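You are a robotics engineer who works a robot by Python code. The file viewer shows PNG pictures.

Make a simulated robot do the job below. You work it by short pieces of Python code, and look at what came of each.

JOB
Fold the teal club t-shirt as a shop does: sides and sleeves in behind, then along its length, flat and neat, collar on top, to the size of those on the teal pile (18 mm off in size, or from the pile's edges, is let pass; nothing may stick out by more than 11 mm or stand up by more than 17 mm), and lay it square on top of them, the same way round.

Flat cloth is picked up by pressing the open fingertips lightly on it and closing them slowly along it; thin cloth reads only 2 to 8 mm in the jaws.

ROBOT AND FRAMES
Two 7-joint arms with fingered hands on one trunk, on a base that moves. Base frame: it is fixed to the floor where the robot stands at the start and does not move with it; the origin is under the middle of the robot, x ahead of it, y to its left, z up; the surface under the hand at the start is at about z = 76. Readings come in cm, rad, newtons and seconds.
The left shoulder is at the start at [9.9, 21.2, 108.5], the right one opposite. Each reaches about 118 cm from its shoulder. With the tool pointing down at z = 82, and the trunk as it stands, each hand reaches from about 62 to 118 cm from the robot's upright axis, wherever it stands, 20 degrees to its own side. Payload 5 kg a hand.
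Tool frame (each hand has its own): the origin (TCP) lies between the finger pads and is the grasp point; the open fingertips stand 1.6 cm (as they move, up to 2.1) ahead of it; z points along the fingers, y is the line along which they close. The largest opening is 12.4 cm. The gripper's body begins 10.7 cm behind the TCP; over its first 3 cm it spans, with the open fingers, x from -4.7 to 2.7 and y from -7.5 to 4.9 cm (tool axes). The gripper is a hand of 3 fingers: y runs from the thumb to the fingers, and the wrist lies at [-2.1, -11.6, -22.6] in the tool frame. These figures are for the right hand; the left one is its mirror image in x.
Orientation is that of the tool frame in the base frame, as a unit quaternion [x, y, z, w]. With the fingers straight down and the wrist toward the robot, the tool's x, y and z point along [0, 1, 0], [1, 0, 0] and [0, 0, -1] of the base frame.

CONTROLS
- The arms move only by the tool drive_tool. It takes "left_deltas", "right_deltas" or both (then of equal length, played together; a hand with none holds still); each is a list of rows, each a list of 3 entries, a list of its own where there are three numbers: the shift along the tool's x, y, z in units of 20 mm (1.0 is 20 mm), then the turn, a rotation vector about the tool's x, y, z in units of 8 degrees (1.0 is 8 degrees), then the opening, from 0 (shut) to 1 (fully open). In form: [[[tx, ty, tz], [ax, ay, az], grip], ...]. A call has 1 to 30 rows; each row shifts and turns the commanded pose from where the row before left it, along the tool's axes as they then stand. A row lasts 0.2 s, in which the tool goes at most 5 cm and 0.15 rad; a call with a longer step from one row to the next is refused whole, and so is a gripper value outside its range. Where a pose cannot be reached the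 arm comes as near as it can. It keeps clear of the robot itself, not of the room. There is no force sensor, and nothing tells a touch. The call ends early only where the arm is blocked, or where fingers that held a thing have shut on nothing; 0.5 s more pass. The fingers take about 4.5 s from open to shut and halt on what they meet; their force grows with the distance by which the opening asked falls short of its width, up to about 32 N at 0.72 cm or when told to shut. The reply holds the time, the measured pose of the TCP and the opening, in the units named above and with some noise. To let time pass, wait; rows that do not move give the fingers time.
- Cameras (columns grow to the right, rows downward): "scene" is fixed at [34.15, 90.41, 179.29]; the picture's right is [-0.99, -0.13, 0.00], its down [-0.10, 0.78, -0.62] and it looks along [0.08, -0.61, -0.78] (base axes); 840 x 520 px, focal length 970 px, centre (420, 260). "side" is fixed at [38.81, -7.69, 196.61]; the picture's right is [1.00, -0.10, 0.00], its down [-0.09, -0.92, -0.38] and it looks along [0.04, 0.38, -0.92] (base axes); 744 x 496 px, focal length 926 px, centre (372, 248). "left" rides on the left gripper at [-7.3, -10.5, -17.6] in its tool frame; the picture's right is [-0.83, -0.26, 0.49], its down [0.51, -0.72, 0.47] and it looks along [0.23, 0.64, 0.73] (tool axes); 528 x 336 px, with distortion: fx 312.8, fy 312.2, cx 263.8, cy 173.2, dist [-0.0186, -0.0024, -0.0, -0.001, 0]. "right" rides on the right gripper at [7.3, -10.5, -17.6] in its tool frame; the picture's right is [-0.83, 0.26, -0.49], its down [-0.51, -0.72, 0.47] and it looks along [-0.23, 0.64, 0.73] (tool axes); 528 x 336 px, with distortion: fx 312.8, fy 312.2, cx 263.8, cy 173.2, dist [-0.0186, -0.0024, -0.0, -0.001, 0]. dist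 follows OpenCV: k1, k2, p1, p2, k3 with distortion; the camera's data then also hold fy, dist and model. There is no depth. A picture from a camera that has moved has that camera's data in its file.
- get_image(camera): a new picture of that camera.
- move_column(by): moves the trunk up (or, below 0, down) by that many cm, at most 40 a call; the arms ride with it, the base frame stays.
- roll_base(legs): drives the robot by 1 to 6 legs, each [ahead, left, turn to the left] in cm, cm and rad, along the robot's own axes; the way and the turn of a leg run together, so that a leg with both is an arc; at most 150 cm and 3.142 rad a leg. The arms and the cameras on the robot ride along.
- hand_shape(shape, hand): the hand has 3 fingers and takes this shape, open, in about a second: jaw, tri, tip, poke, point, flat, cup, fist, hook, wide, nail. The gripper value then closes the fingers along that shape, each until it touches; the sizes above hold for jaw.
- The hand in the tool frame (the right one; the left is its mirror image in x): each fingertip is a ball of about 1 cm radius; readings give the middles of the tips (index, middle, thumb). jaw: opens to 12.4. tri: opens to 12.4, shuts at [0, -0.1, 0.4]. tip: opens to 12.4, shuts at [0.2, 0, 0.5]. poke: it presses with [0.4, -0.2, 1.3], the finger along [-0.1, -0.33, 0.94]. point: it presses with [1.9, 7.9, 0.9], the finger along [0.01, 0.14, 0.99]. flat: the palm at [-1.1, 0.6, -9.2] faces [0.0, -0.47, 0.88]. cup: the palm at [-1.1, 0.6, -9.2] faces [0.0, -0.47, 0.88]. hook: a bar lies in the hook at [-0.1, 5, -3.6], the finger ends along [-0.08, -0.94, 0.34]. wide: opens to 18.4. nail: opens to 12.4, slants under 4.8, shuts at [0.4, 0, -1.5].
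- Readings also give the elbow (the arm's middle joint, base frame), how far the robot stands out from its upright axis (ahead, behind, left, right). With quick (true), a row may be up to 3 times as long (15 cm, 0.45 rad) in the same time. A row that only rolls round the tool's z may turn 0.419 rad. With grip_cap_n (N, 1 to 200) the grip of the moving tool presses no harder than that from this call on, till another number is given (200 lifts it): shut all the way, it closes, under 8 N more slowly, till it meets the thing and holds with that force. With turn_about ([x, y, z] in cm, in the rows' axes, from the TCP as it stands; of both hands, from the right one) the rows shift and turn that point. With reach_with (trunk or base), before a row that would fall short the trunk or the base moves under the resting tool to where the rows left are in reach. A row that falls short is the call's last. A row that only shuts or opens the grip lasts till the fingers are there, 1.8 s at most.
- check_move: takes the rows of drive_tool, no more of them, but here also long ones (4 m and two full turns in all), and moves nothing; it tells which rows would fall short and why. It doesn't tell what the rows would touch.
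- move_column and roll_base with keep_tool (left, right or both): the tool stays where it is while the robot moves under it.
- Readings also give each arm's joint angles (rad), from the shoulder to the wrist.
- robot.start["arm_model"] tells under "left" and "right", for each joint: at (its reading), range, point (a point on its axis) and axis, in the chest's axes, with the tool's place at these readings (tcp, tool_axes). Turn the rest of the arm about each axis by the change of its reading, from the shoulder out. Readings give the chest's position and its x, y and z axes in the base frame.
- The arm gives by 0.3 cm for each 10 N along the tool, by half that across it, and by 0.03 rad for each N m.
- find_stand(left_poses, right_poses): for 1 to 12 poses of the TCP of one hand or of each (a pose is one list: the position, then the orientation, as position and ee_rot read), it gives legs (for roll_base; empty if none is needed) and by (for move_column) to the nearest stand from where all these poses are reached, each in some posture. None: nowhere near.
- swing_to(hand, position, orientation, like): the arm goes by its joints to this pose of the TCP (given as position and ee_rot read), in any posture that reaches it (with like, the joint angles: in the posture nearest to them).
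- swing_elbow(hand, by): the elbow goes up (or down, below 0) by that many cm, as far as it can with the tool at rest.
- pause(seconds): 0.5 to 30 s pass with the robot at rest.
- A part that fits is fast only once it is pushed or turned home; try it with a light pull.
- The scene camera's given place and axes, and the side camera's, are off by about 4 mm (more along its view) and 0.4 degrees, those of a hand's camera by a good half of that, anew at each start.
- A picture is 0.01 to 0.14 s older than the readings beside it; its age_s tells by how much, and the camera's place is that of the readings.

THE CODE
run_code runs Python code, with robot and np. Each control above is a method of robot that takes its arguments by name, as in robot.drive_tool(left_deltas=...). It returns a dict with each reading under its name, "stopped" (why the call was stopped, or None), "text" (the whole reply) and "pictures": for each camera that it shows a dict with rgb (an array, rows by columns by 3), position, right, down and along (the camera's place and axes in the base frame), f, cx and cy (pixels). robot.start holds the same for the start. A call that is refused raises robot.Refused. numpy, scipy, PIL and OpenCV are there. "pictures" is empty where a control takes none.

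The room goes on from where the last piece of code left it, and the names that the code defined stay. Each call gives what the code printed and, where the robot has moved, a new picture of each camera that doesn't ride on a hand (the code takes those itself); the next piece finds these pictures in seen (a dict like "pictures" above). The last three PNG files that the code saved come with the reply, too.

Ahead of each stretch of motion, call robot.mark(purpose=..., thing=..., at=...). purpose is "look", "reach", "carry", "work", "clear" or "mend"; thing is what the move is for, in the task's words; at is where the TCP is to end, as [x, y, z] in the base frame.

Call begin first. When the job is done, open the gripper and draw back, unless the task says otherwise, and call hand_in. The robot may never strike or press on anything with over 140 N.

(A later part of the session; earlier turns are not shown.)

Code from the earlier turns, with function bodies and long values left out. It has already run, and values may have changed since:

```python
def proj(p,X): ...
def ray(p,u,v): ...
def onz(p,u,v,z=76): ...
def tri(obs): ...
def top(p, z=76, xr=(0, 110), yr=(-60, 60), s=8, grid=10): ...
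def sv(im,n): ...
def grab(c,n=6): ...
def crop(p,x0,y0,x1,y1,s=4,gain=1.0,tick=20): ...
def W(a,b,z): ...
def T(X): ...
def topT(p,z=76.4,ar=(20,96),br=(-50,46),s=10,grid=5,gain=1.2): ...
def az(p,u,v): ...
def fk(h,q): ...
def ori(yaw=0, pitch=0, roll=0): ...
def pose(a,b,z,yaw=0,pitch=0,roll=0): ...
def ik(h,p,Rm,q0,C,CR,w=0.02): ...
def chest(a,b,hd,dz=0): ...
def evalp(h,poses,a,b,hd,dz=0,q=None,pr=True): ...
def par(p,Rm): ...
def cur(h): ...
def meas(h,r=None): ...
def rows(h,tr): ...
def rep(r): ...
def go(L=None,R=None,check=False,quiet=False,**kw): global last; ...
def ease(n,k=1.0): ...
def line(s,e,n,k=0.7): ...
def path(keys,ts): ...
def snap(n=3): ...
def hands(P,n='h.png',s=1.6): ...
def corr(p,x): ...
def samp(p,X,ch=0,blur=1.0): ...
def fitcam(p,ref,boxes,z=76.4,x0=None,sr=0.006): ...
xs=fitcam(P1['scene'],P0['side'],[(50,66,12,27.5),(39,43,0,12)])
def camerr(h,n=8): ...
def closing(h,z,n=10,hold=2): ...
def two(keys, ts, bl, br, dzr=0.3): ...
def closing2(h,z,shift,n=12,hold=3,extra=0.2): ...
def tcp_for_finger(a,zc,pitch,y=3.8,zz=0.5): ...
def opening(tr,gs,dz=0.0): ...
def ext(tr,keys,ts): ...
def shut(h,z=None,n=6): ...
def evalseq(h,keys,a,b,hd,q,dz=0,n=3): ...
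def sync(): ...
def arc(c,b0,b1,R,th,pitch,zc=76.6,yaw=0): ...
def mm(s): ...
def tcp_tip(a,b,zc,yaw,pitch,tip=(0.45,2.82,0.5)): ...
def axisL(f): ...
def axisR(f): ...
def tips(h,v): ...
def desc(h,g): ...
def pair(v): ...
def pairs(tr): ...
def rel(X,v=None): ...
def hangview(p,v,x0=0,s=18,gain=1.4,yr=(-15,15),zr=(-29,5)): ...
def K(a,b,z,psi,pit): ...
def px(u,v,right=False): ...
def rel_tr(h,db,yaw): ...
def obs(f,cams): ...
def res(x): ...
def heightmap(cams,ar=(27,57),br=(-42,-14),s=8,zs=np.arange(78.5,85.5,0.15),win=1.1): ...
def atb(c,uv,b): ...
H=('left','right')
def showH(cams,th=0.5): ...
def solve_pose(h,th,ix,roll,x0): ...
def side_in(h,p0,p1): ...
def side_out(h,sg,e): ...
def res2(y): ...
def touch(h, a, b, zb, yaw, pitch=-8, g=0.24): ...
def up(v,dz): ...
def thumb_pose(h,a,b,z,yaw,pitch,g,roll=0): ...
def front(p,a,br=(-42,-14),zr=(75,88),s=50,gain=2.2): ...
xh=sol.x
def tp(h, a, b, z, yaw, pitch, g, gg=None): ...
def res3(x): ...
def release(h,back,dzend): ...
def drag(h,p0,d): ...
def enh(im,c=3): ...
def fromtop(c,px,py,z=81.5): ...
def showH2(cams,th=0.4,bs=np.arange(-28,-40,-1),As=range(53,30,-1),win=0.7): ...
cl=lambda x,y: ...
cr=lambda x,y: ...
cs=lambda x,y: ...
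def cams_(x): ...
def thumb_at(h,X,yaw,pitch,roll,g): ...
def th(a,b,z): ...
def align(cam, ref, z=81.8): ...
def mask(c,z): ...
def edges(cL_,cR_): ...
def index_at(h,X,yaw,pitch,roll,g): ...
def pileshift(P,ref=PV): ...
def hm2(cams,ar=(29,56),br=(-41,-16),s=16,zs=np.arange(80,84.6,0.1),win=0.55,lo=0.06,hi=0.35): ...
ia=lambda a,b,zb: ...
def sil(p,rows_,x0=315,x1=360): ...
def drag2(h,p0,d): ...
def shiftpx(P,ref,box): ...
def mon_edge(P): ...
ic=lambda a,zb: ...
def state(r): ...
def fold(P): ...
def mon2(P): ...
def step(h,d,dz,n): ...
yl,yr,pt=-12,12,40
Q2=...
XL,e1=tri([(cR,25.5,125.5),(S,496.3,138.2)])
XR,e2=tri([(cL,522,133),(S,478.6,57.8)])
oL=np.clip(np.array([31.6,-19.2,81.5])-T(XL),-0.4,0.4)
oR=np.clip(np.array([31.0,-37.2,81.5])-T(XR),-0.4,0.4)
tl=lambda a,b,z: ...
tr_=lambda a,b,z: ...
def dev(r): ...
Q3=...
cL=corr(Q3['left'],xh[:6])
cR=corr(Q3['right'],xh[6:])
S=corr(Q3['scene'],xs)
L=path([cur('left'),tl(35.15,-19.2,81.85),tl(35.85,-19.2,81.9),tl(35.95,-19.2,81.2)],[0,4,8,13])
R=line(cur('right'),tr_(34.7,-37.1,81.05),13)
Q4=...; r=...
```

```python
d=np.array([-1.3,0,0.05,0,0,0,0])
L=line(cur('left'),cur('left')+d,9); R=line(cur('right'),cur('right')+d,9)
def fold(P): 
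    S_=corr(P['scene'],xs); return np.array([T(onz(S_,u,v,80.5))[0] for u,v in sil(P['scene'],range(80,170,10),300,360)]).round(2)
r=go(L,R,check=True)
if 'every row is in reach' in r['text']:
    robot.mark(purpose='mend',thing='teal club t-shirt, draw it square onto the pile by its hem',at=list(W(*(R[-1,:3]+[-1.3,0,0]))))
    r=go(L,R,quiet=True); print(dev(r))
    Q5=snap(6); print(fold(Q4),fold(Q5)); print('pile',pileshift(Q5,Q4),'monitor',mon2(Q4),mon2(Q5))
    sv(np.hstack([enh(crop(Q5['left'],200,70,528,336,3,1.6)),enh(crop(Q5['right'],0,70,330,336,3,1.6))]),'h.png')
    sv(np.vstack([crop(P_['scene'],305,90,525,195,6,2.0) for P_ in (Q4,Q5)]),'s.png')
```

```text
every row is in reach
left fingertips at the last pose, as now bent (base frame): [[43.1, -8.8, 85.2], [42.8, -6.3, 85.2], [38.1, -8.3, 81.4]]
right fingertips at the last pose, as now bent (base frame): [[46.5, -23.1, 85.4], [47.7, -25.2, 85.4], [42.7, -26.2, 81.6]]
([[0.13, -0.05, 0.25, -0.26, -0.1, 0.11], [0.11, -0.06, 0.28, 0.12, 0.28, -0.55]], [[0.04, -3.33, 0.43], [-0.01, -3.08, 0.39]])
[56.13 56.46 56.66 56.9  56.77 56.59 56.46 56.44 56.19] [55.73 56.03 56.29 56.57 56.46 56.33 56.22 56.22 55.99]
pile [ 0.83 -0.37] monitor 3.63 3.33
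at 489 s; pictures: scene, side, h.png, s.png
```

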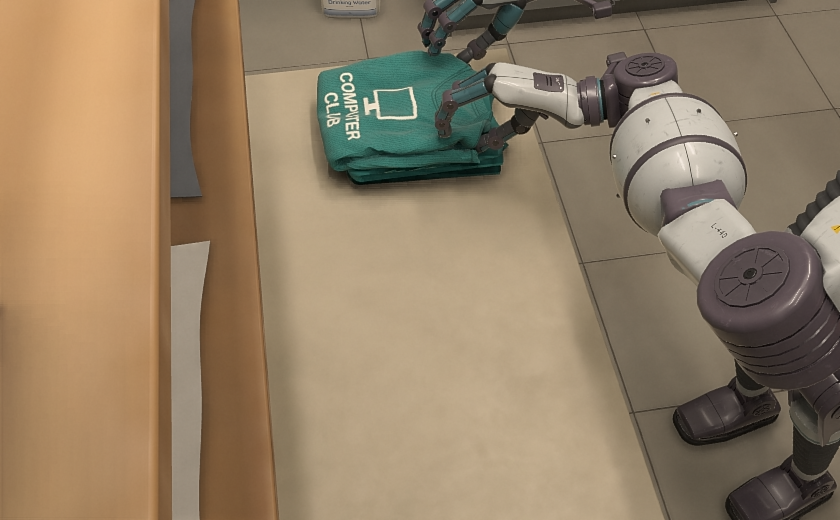

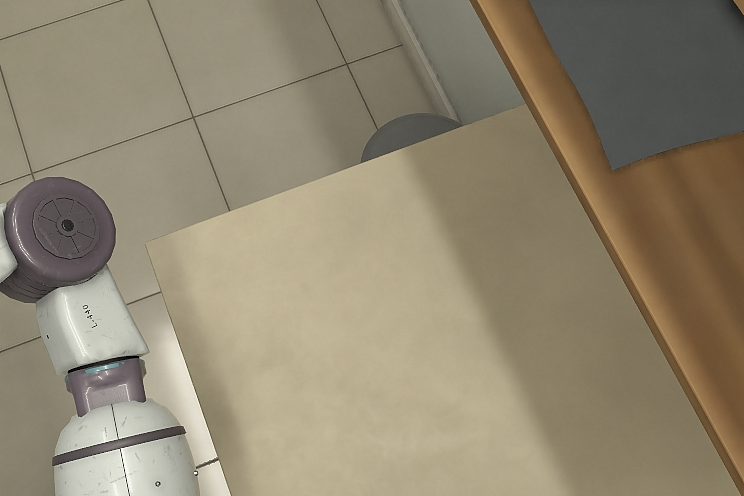

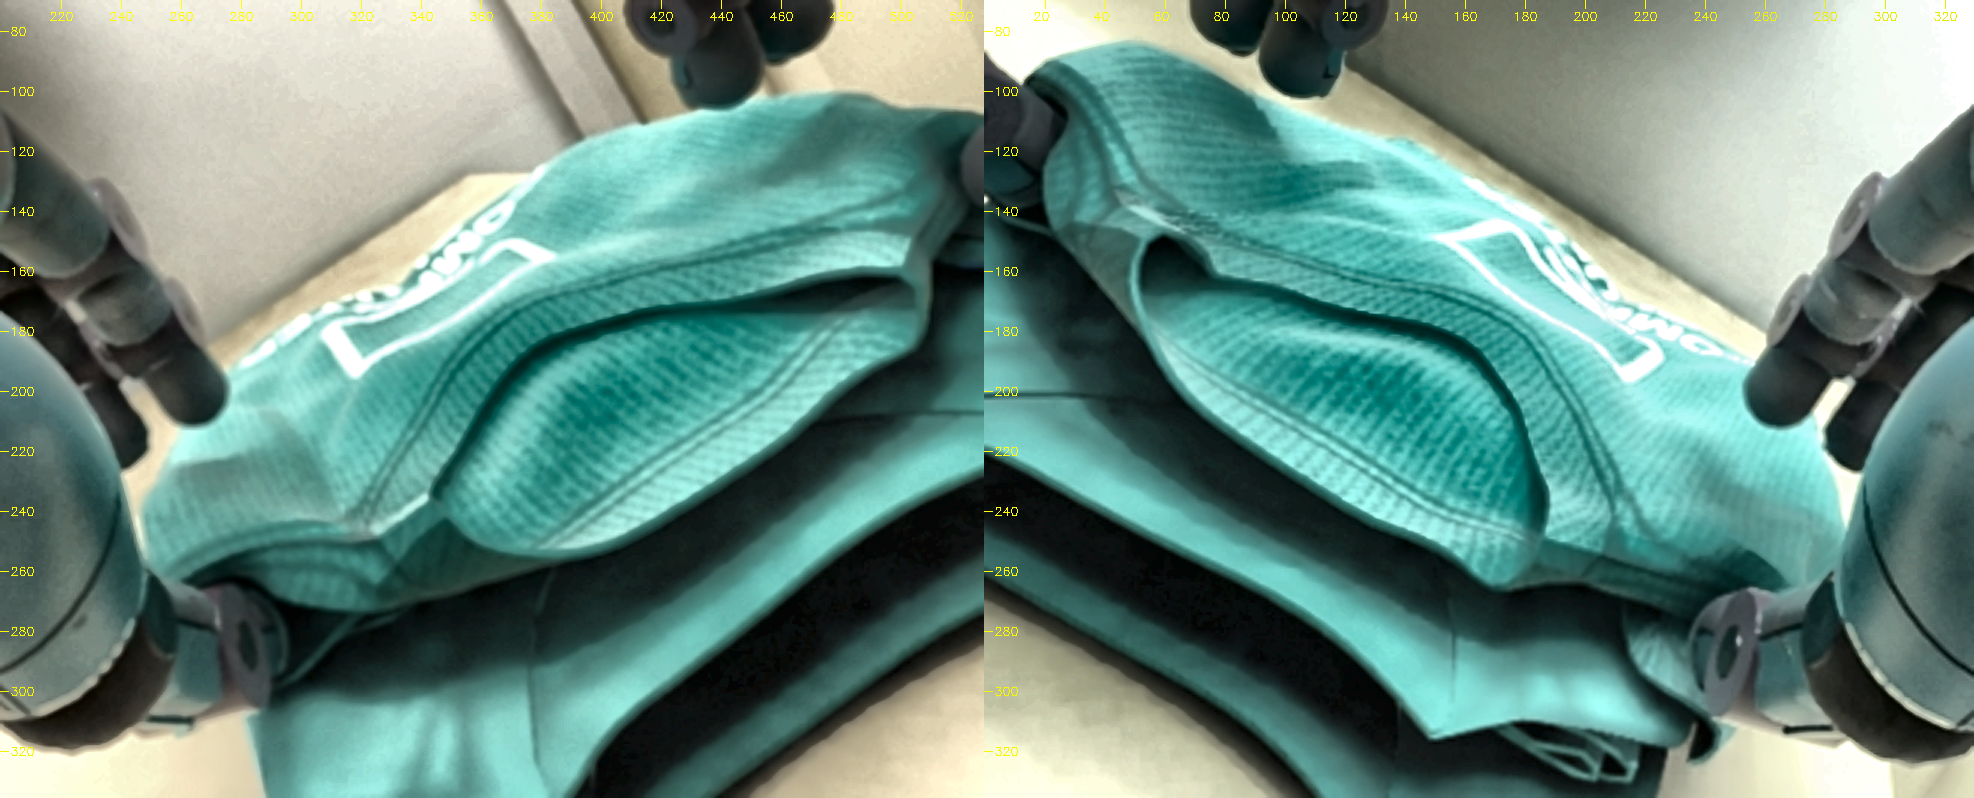

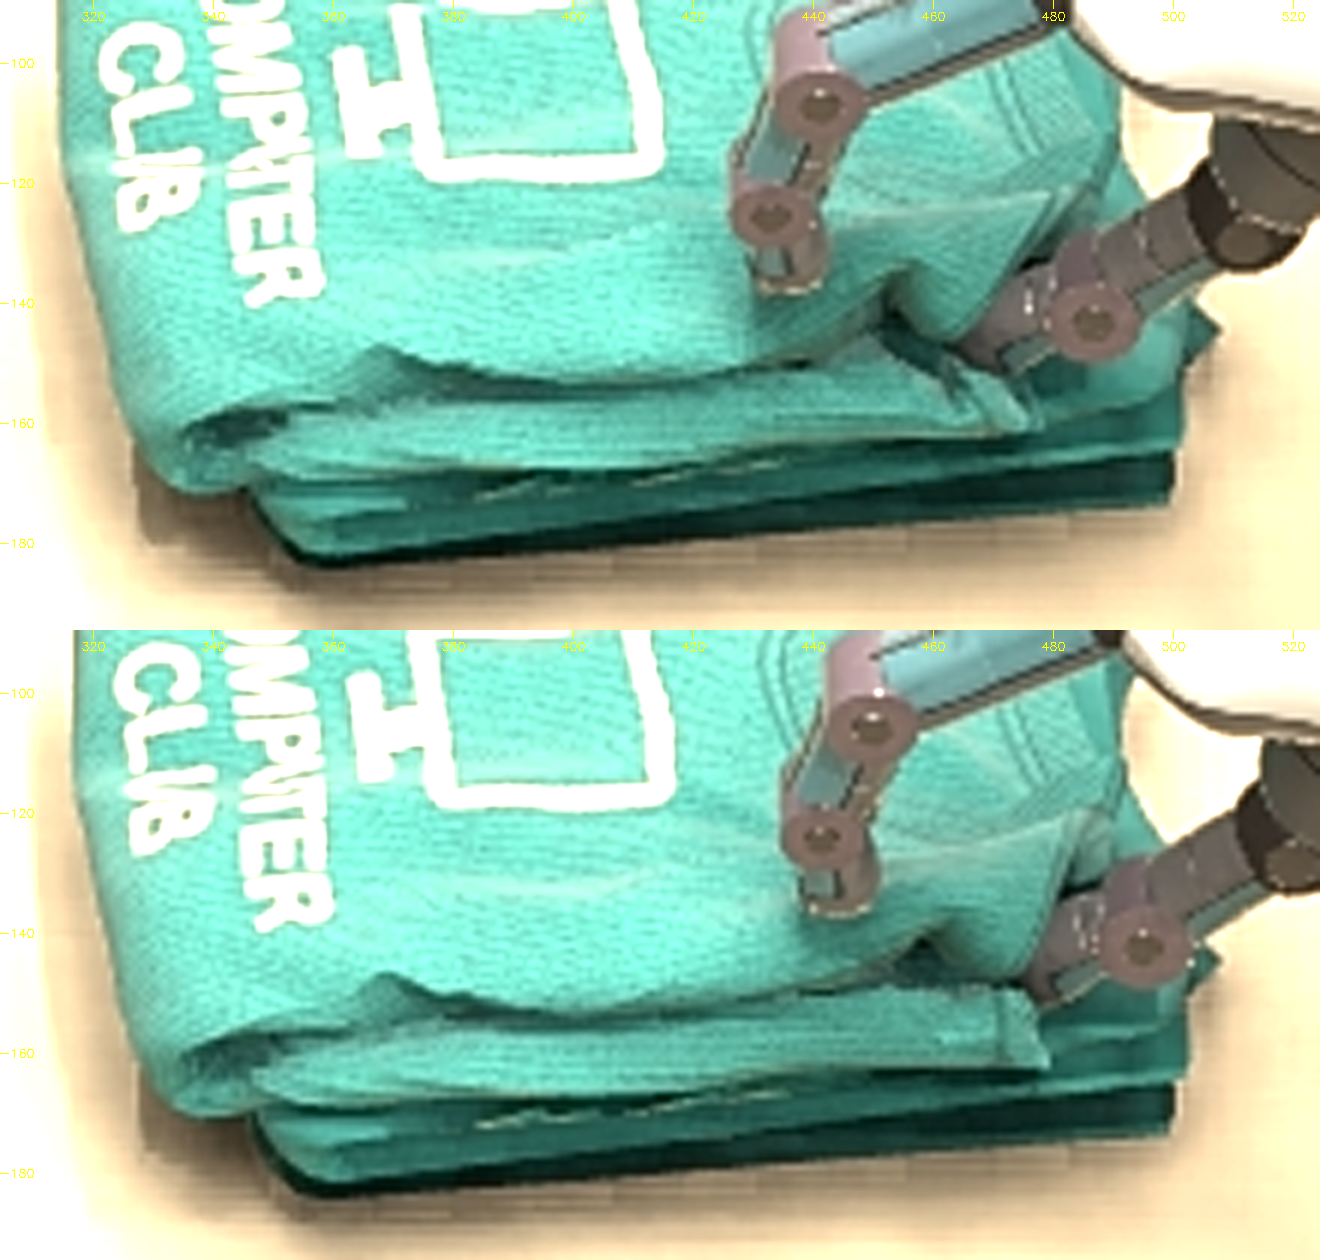

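```python
ims=[]
for P_ in (Q2,Q3,Q4,Q5):
    cR=corr(P_['right'],xh[6:]); cL=corr(P_['left'],xh[:6])
    ims.append(np.vstack([enh(topT(cR,79.9,(26,38),(-41,-31),42,1,2.0),3),enh(topT(cL,79.9,(26,38),(-25,-15),42,1,2.0),3)]))
sv(np.hstack(ims),'t.png')
sv(np.hstack([enh(crop(Q4['right'],185,245,285,335,8,2.2),5),enh(crop(Q5['right'],185,245,285,335,8,2.2),5)]),'h.png')
```

```text
at 489 s; pictures: t.png, h.png
```

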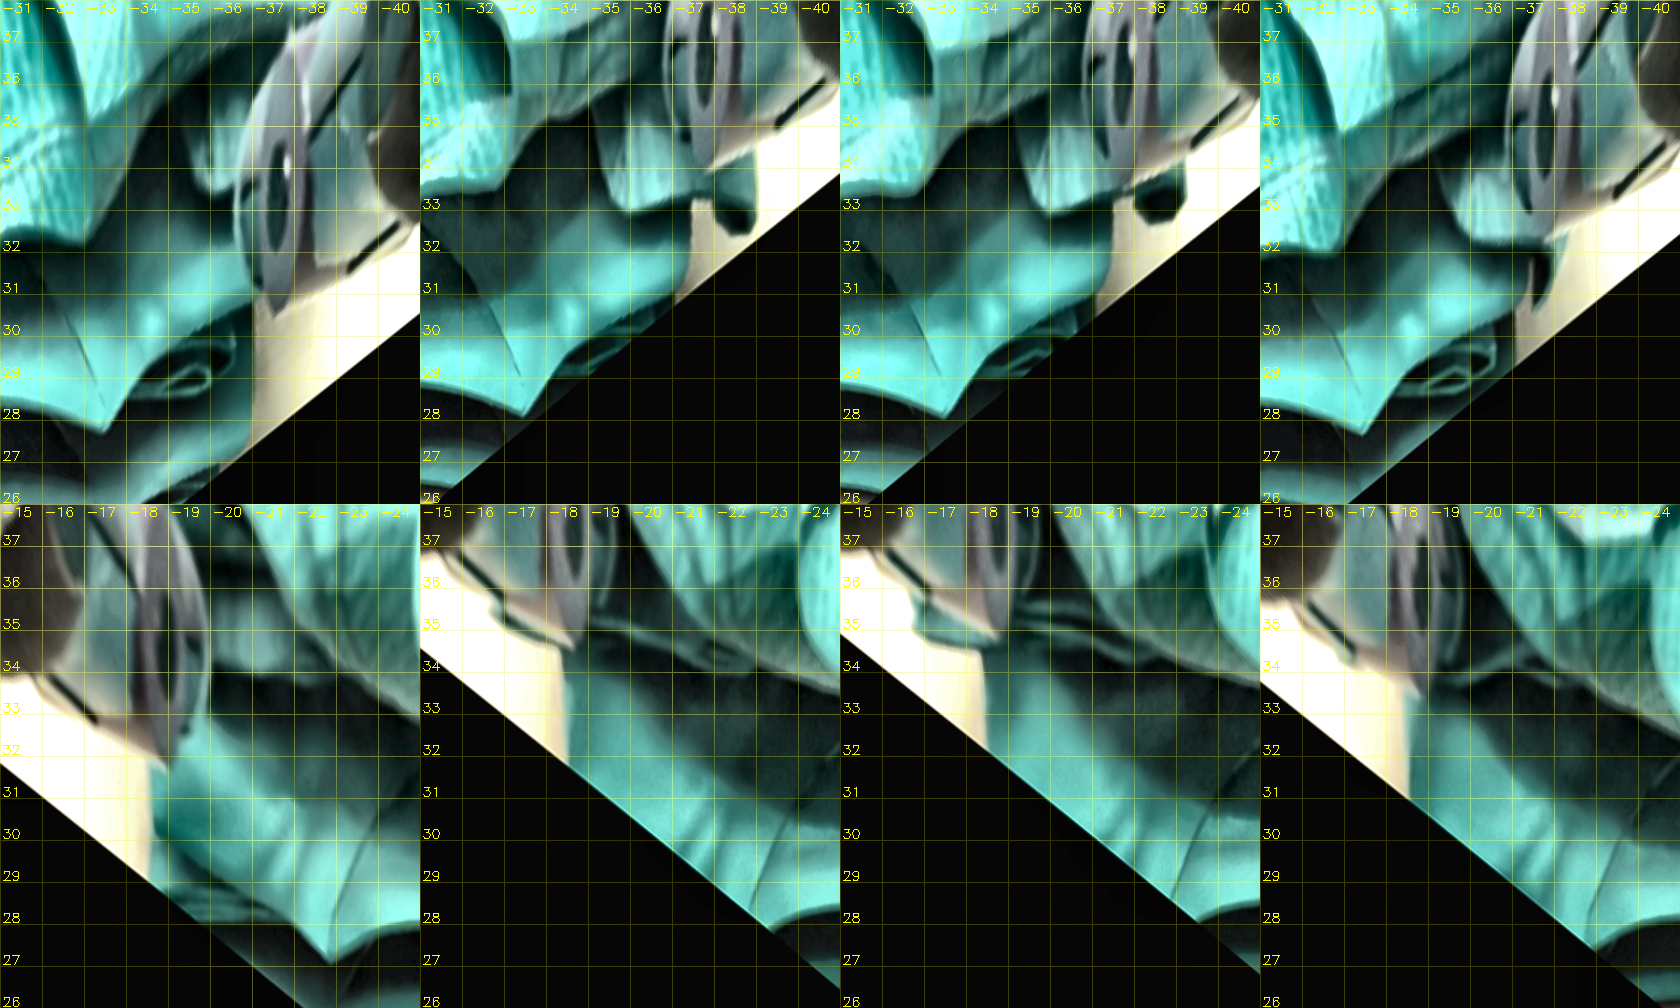

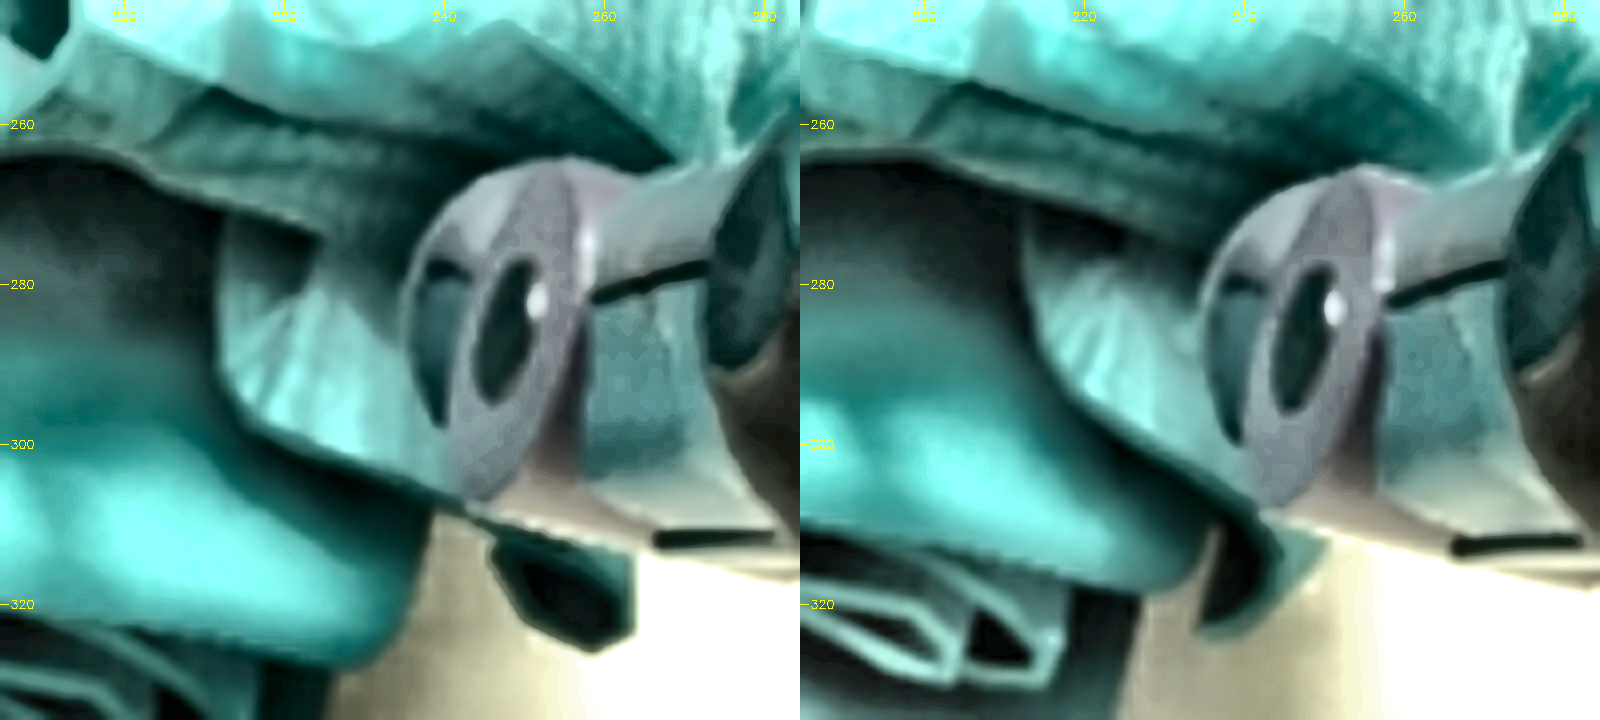

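```python
import inspect
for h in ['left','right']:
    print(h, np.round(cur(h),2))
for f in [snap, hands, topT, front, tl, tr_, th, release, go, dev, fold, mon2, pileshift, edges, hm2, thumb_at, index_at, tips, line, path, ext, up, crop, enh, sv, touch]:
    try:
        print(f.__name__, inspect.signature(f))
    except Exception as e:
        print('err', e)
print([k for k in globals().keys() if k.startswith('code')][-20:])
```

```text
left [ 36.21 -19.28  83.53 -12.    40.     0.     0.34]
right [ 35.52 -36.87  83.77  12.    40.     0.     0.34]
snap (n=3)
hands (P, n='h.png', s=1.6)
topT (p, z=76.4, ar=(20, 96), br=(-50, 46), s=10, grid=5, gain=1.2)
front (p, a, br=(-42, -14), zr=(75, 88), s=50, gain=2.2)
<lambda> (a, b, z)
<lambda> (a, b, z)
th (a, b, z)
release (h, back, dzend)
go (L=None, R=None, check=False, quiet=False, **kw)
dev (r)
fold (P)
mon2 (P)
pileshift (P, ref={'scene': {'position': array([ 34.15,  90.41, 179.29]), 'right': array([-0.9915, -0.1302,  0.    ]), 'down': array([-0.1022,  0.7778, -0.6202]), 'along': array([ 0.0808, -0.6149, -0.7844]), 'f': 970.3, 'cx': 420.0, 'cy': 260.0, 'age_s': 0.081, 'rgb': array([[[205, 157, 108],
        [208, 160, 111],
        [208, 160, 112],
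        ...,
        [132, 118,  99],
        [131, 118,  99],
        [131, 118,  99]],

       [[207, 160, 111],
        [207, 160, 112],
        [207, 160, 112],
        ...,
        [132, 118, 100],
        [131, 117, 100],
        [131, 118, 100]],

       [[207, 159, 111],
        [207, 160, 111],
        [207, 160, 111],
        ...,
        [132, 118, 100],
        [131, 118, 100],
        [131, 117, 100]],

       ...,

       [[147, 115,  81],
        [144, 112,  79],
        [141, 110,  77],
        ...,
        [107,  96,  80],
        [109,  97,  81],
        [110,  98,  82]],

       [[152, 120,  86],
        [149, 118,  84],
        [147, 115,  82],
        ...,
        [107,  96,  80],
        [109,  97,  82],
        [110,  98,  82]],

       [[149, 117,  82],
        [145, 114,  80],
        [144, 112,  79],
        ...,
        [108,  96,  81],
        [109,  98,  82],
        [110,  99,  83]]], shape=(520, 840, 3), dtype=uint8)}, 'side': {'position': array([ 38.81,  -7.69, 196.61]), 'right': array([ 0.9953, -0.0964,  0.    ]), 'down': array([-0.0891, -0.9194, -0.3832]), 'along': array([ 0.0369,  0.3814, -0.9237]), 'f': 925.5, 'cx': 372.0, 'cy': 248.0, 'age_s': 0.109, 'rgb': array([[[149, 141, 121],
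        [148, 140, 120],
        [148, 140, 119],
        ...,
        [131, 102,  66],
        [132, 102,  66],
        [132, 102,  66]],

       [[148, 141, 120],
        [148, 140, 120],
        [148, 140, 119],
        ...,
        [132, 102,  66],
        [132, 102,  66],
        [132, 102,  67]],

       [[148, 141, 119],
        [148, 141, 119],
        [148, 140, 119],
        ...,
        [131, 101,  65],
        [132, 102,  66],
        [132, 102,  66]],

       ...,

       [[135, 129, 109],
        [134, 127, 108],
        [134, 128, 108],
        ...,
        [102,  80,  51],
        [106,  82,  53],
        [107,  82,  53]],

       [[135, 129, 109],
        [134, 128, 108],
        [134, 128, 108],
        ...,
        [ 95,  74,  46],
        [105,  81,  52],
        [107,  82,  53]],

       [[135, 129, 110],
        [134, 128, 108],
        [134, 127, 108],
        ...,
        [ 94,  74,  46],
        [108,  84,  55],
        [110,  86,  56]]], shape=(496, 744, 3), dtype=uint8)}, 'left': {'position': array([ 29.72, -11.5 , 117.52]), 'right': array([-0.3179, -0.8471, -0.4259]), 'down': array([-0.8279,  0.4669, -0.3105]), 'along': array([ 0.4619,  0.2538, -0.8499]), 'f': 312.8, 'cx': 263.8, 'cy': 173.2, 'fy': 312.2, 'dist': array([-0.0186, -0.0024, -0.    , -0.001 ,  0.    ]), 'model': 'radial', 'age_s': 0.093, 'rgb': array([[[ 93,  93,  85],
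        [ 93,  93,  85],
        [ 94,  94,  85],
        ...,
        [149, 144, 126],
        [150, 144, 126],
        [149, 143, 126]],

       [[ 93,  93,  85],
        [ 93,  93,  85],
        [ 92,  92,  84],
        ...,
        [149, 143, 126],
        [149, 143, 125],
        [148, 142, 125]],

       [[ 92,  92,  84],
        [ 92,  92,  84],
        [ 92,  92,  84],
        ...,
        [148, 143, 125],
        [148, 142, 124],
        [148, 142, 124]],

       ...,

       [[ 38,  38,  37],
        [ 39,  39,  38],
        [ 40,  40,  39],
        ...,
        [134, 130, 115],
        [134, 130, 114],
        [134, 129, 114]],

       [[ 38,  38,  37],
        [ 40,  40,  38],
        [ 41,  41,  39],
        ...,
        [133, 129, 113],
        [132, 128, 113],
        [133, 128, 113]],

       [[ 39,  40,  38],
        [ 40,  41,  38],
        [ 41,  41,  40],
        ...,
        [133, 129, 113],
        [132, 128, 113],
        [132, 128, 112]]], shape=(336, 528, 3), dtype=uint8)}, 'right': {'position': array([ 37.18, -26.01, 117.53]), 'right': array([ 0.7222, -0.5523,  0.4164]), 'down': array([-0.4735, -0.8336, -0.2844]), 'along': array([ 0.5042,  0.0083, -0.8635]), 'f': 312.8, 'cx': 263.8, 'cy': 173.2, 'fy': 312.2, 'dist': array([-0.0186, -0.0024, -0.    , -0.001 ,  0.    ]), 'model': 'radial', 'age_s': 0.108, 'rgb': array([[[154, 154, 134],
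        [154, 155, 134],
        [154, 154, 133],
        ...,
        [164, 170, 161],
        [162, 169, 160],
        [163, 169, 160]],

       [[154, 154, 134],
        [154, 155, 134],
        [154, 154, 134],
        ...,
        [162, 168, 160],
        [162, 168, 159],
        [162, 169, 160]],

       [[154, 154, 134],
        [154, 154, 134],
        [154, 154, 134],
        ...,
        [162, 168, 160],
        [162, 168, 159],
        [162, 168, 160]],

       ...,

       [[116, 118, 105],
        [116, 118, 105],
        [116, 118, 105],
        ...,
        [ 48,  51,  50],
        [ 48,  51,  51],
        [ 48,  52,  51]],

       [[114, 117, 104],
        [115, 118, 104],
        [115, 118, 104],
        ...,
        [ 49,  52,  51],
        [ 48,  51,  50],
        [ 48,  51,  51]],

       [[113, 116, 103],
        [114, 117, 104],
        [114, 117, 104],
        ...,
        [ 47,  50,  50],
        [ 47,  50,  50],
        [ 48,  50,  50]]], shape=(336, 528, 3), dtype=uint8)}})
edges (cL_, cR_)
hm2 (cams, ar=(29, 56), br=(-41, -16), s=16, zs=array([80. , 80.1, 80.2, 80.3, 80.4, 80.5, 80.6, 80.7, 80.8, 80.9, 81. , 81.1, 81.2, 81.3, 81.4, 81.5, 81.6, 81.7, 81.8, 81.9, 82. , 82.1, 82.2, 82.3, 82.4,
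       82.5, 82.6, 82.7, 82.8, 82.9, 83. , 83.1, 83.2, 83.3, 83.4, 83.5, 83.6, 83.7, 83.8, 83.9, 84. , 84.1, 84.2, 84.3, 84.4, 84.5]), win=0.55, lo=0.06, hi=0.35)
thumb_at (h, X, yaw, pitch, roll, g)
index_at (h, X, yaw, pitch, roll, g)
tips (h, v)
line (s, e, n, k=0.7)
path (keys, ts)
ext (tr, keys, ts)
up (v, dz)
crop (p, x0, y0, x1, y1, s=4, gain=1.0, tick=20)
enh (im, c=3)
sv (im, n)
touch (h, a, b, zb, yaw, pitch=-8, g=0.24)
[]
at 489 s; pictures: none, as the robot has not moved
```

```python
P=snap(3)
hands(P,'h.png',1.8)
im=topT(P['scene'],z=81.5,ar=(24,62),br=(-46,-10),s=24,grid=2,gain=1.8)
sv(im,'t.png')
im=topT(P['side'],z=81.5,ar=(24,62),br=(-46,-10),s=24,grid=2,gain=1.8)
sv(im,'t2.png')
print(fold(P), mon2(P))
```

```text
[55.74 56.04 56.28 56.57 56.47 56.34 56.23 56.21 55.99] 3.33
at 489 s; pictures: h.png, t.png, t2.png
```

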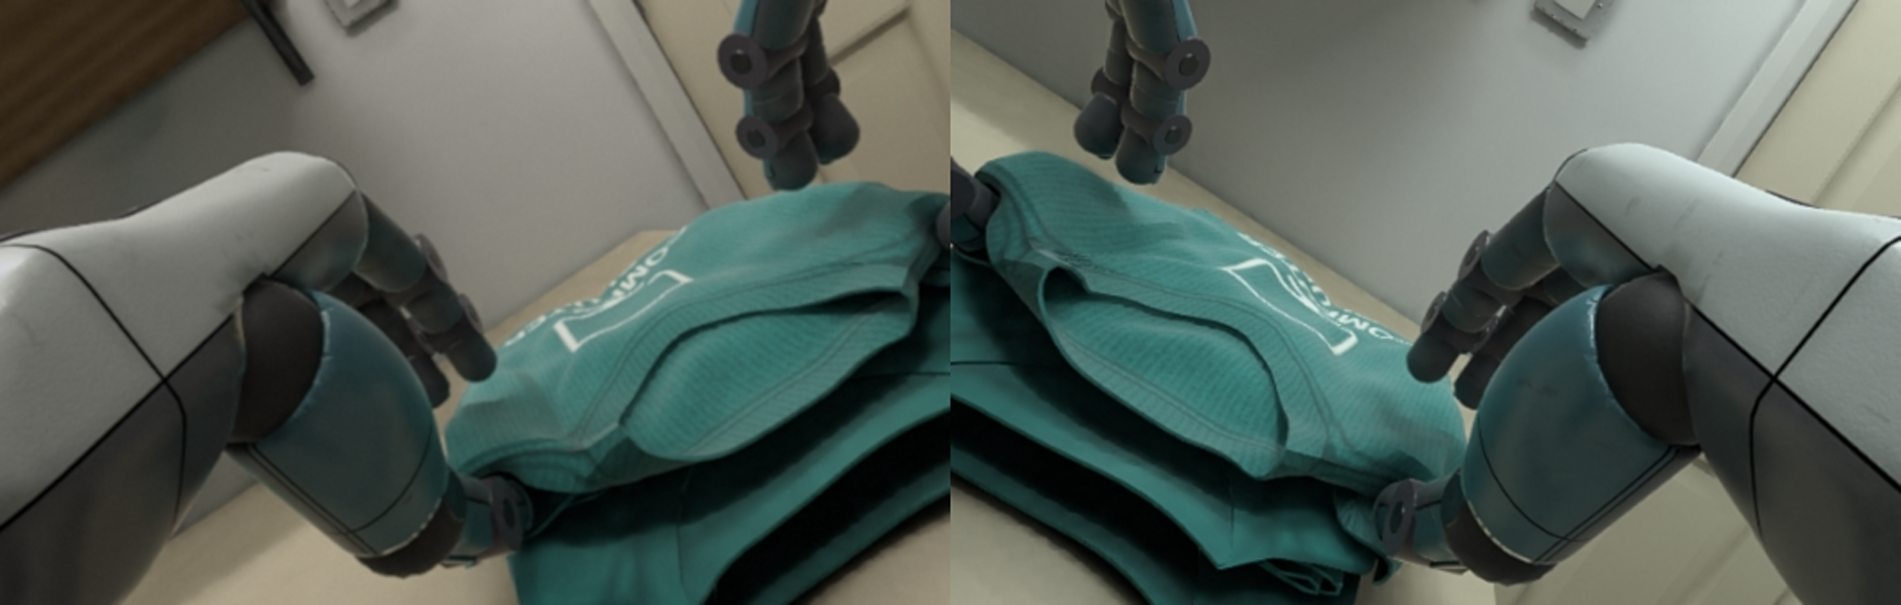

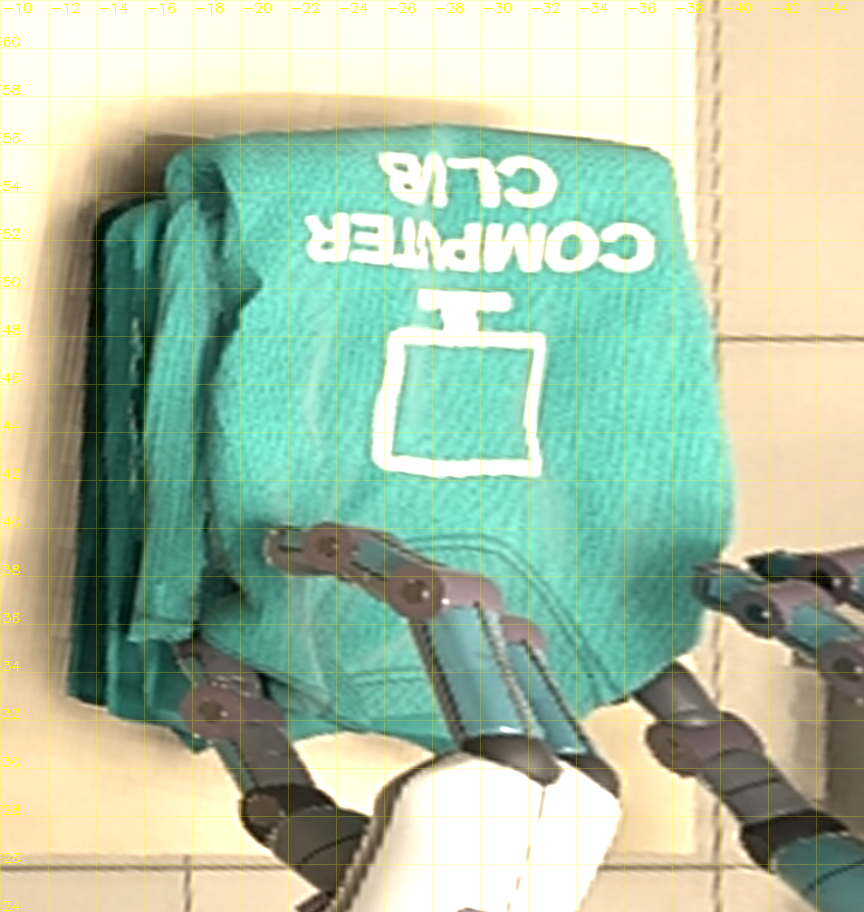

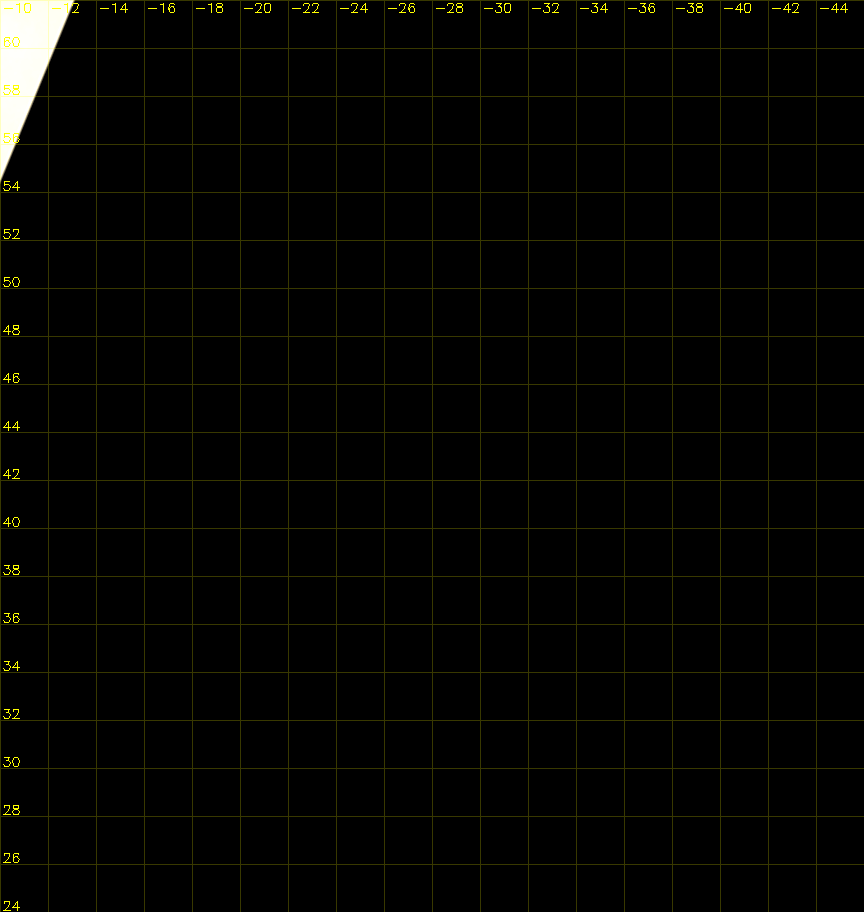

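```python
P=snap(8)
from PIL import Image
a1=crop(P['left'],220,180,400,336,s=5,gain=2.6)
a2=crop(P['right'],128,180,308,336,s=5,gain=2.6)
def toarr(x): return np.array(x)
sv(np.hstack([toarr(a1),toarr(a2)]),'c.png')
a1=crop(P['left'],420,60,528,240,s=5,gain=2.2)
a2=crop(P['right'],0,60,108,240,s=5,gain=2.2)
sv(np.hstack([toarr(a1),toarr(a2)]),'c2.png')
s=P['scene']
def pr(c,X):
    d=np.array(X)-c['position']; z=d@c['along']; return c['cx']+c['f']*(d@c['right'])/z, c['cy']+c['f']*(d@c['down'])/z
print(pr(s,W(30,-17,80)),pr(s,W(57,-40,82)),pr(s,W(57,-17,76)),pr(s,W(30,-40,82)))
```

```text
(np.float64(513.37906693301), np.float64(157.12475974694547)) (np.float64(308.2542999747856), np.float64(61.27978547812617)) (np.float64(326.49292035421803), np.float64(198.57506434546264)) (np.float64(481.89225914768787), np.float64(42.97205998795113))
at 489 s; pictures: c.png, c2.png
```

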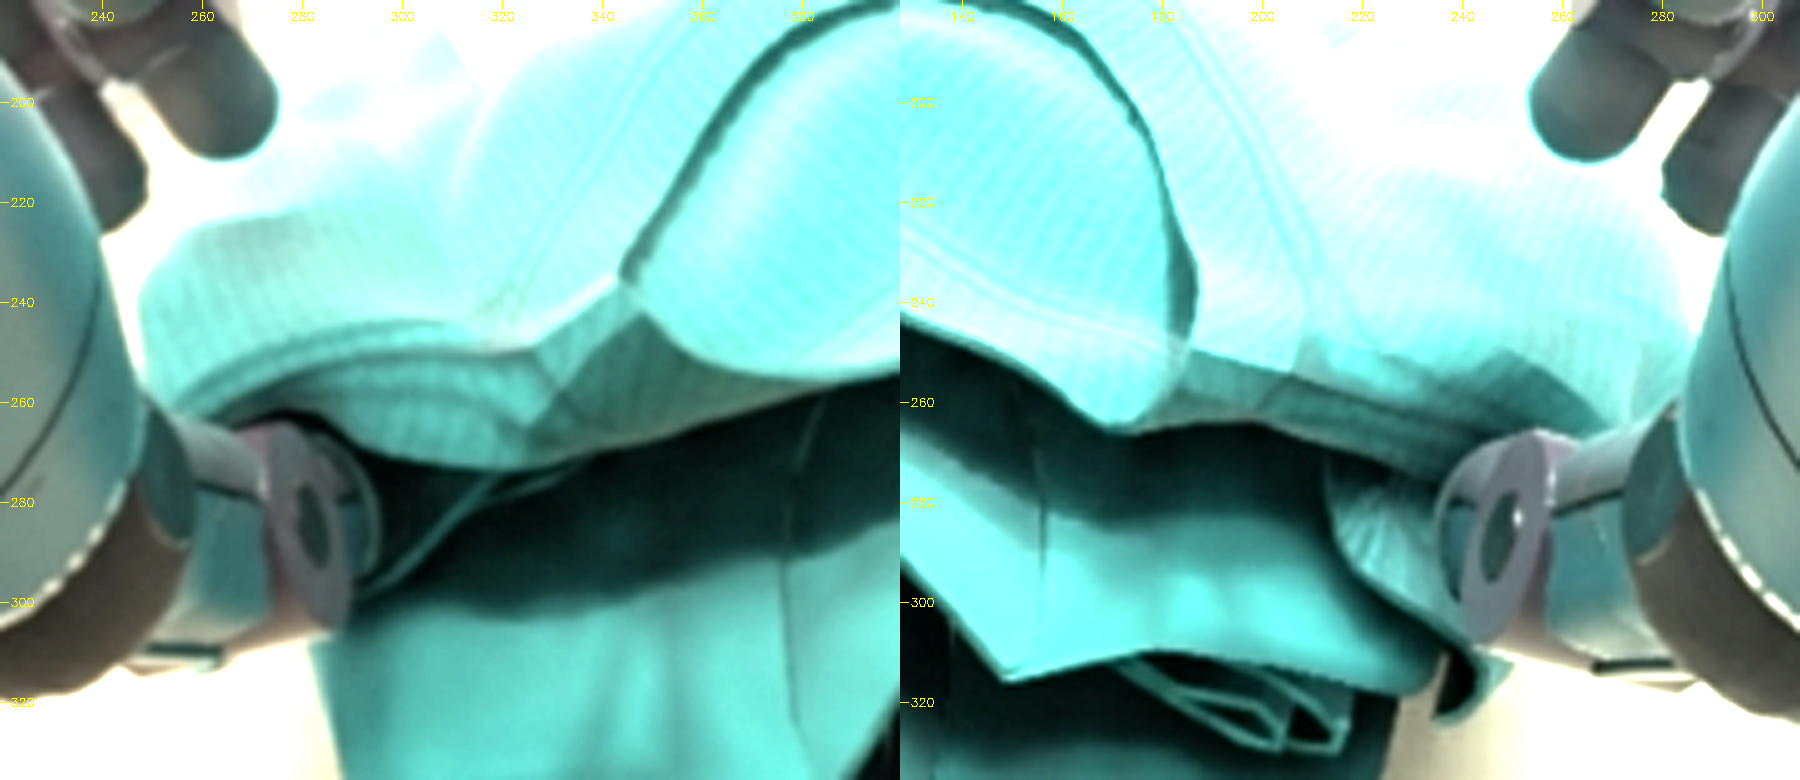

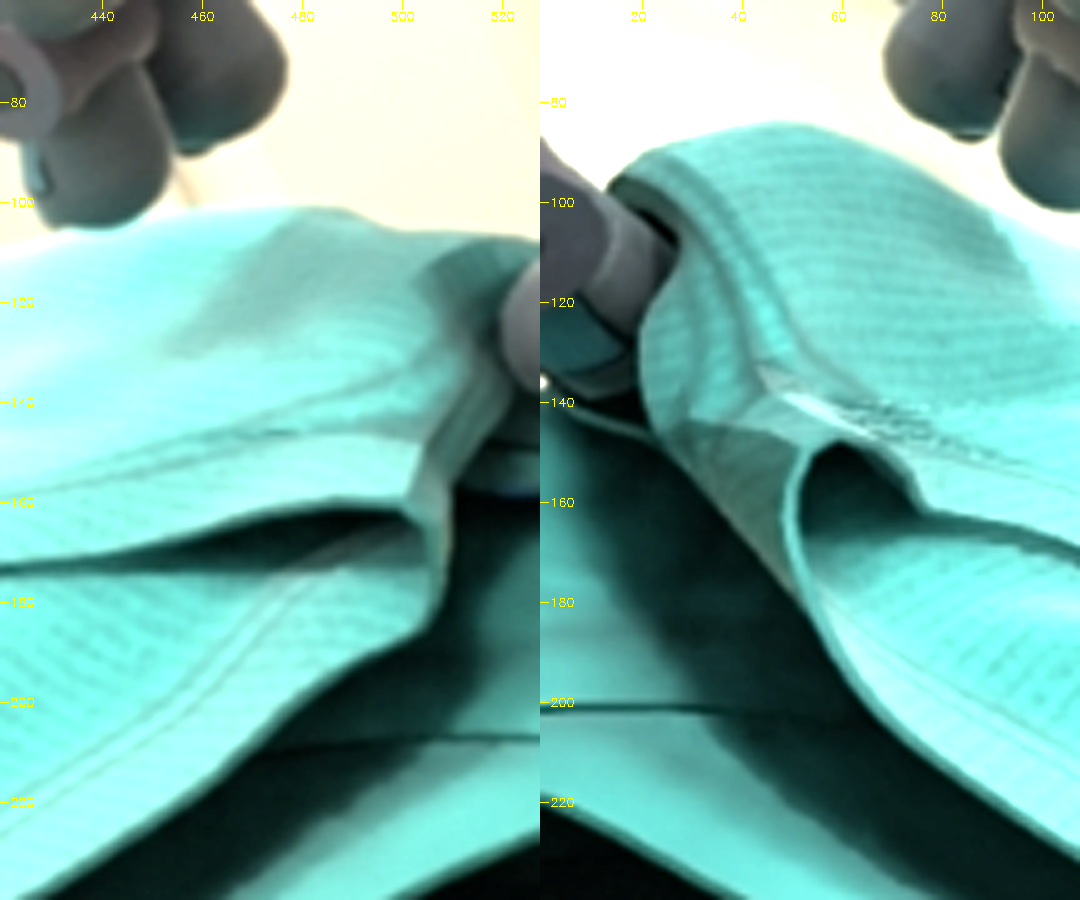

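```python
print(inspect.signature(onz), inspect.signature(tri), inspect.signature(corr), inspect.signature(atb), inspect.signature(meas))
cL=corr(P['left'],xh[:6]); cR=corr(P['right'],xh[6:]); cS=corr(P['scene'],xs)
for z in [79.9,80.3,80.7]:
    print('z',z)
    for uv in [(290,297),(300,292),(310,282),(318,277),(335,273)]:
        print(' L',uv,np.round(T(onz(cL,uv[0],uv[1],z)),2))
    for uv in [(240,310),(232,303),(222,297),(214,288),(212,273),(235,323),(248,313)]:
        print(' R',uv,np.round(T(onz(cR,uv[0],uv[1],z)),2))
sv(crop(P['scene'],420,110,540,200,s=12,gain=1.7,tick=10),'c.png')
```

```text
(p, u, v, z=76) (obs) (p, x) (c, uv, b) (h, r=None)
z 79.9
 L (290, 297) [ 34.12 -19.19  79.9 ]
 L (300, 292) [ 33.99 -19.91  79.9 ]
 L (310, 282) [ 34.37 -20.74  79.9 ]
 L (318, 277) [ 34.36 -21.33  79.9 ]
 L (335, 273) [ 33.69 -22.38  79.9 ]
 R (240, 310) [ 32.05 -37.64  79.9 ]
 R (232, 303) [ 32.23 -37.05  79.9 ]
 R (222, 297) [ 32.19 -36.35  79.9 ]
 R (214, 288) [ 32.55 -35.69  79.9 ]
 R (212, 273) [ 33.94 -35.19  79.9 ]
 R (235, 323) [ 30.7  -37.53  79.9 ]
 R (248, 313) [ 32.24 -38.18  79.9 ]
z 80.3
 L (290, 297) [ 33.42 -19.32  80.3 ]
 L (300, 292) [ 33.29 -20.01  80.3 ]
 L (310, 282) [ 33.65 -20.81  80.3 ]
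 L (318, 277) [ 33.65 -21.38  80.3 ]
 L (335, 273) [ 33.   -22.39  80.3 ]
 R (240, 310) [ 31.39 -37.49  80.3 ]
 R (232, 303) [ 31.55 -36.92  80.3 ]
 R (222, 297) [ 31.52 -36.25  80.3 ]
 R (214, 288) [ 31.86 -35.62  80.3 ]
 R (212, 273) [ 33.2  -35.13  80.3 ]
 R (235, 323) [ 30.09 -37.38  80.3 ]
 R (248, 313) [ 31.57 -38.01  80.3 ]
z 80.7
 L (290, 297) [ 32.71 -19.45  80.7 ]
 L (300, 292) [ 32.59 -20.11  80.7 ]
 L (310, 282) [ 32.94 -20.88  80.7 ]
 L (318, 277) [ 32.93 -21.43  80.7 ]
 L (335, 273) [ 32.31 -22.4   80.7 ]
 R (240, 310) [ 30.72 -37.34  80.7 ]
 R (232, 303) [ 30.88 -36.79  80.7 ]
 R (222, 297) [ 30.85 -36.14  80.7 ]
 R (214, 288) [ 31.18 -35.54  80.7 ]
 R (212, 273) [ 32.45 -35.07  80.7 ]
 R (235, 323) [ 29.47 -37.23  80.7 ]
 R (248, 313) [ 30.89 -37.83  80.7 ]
at 489 s; pictures: c.png
```

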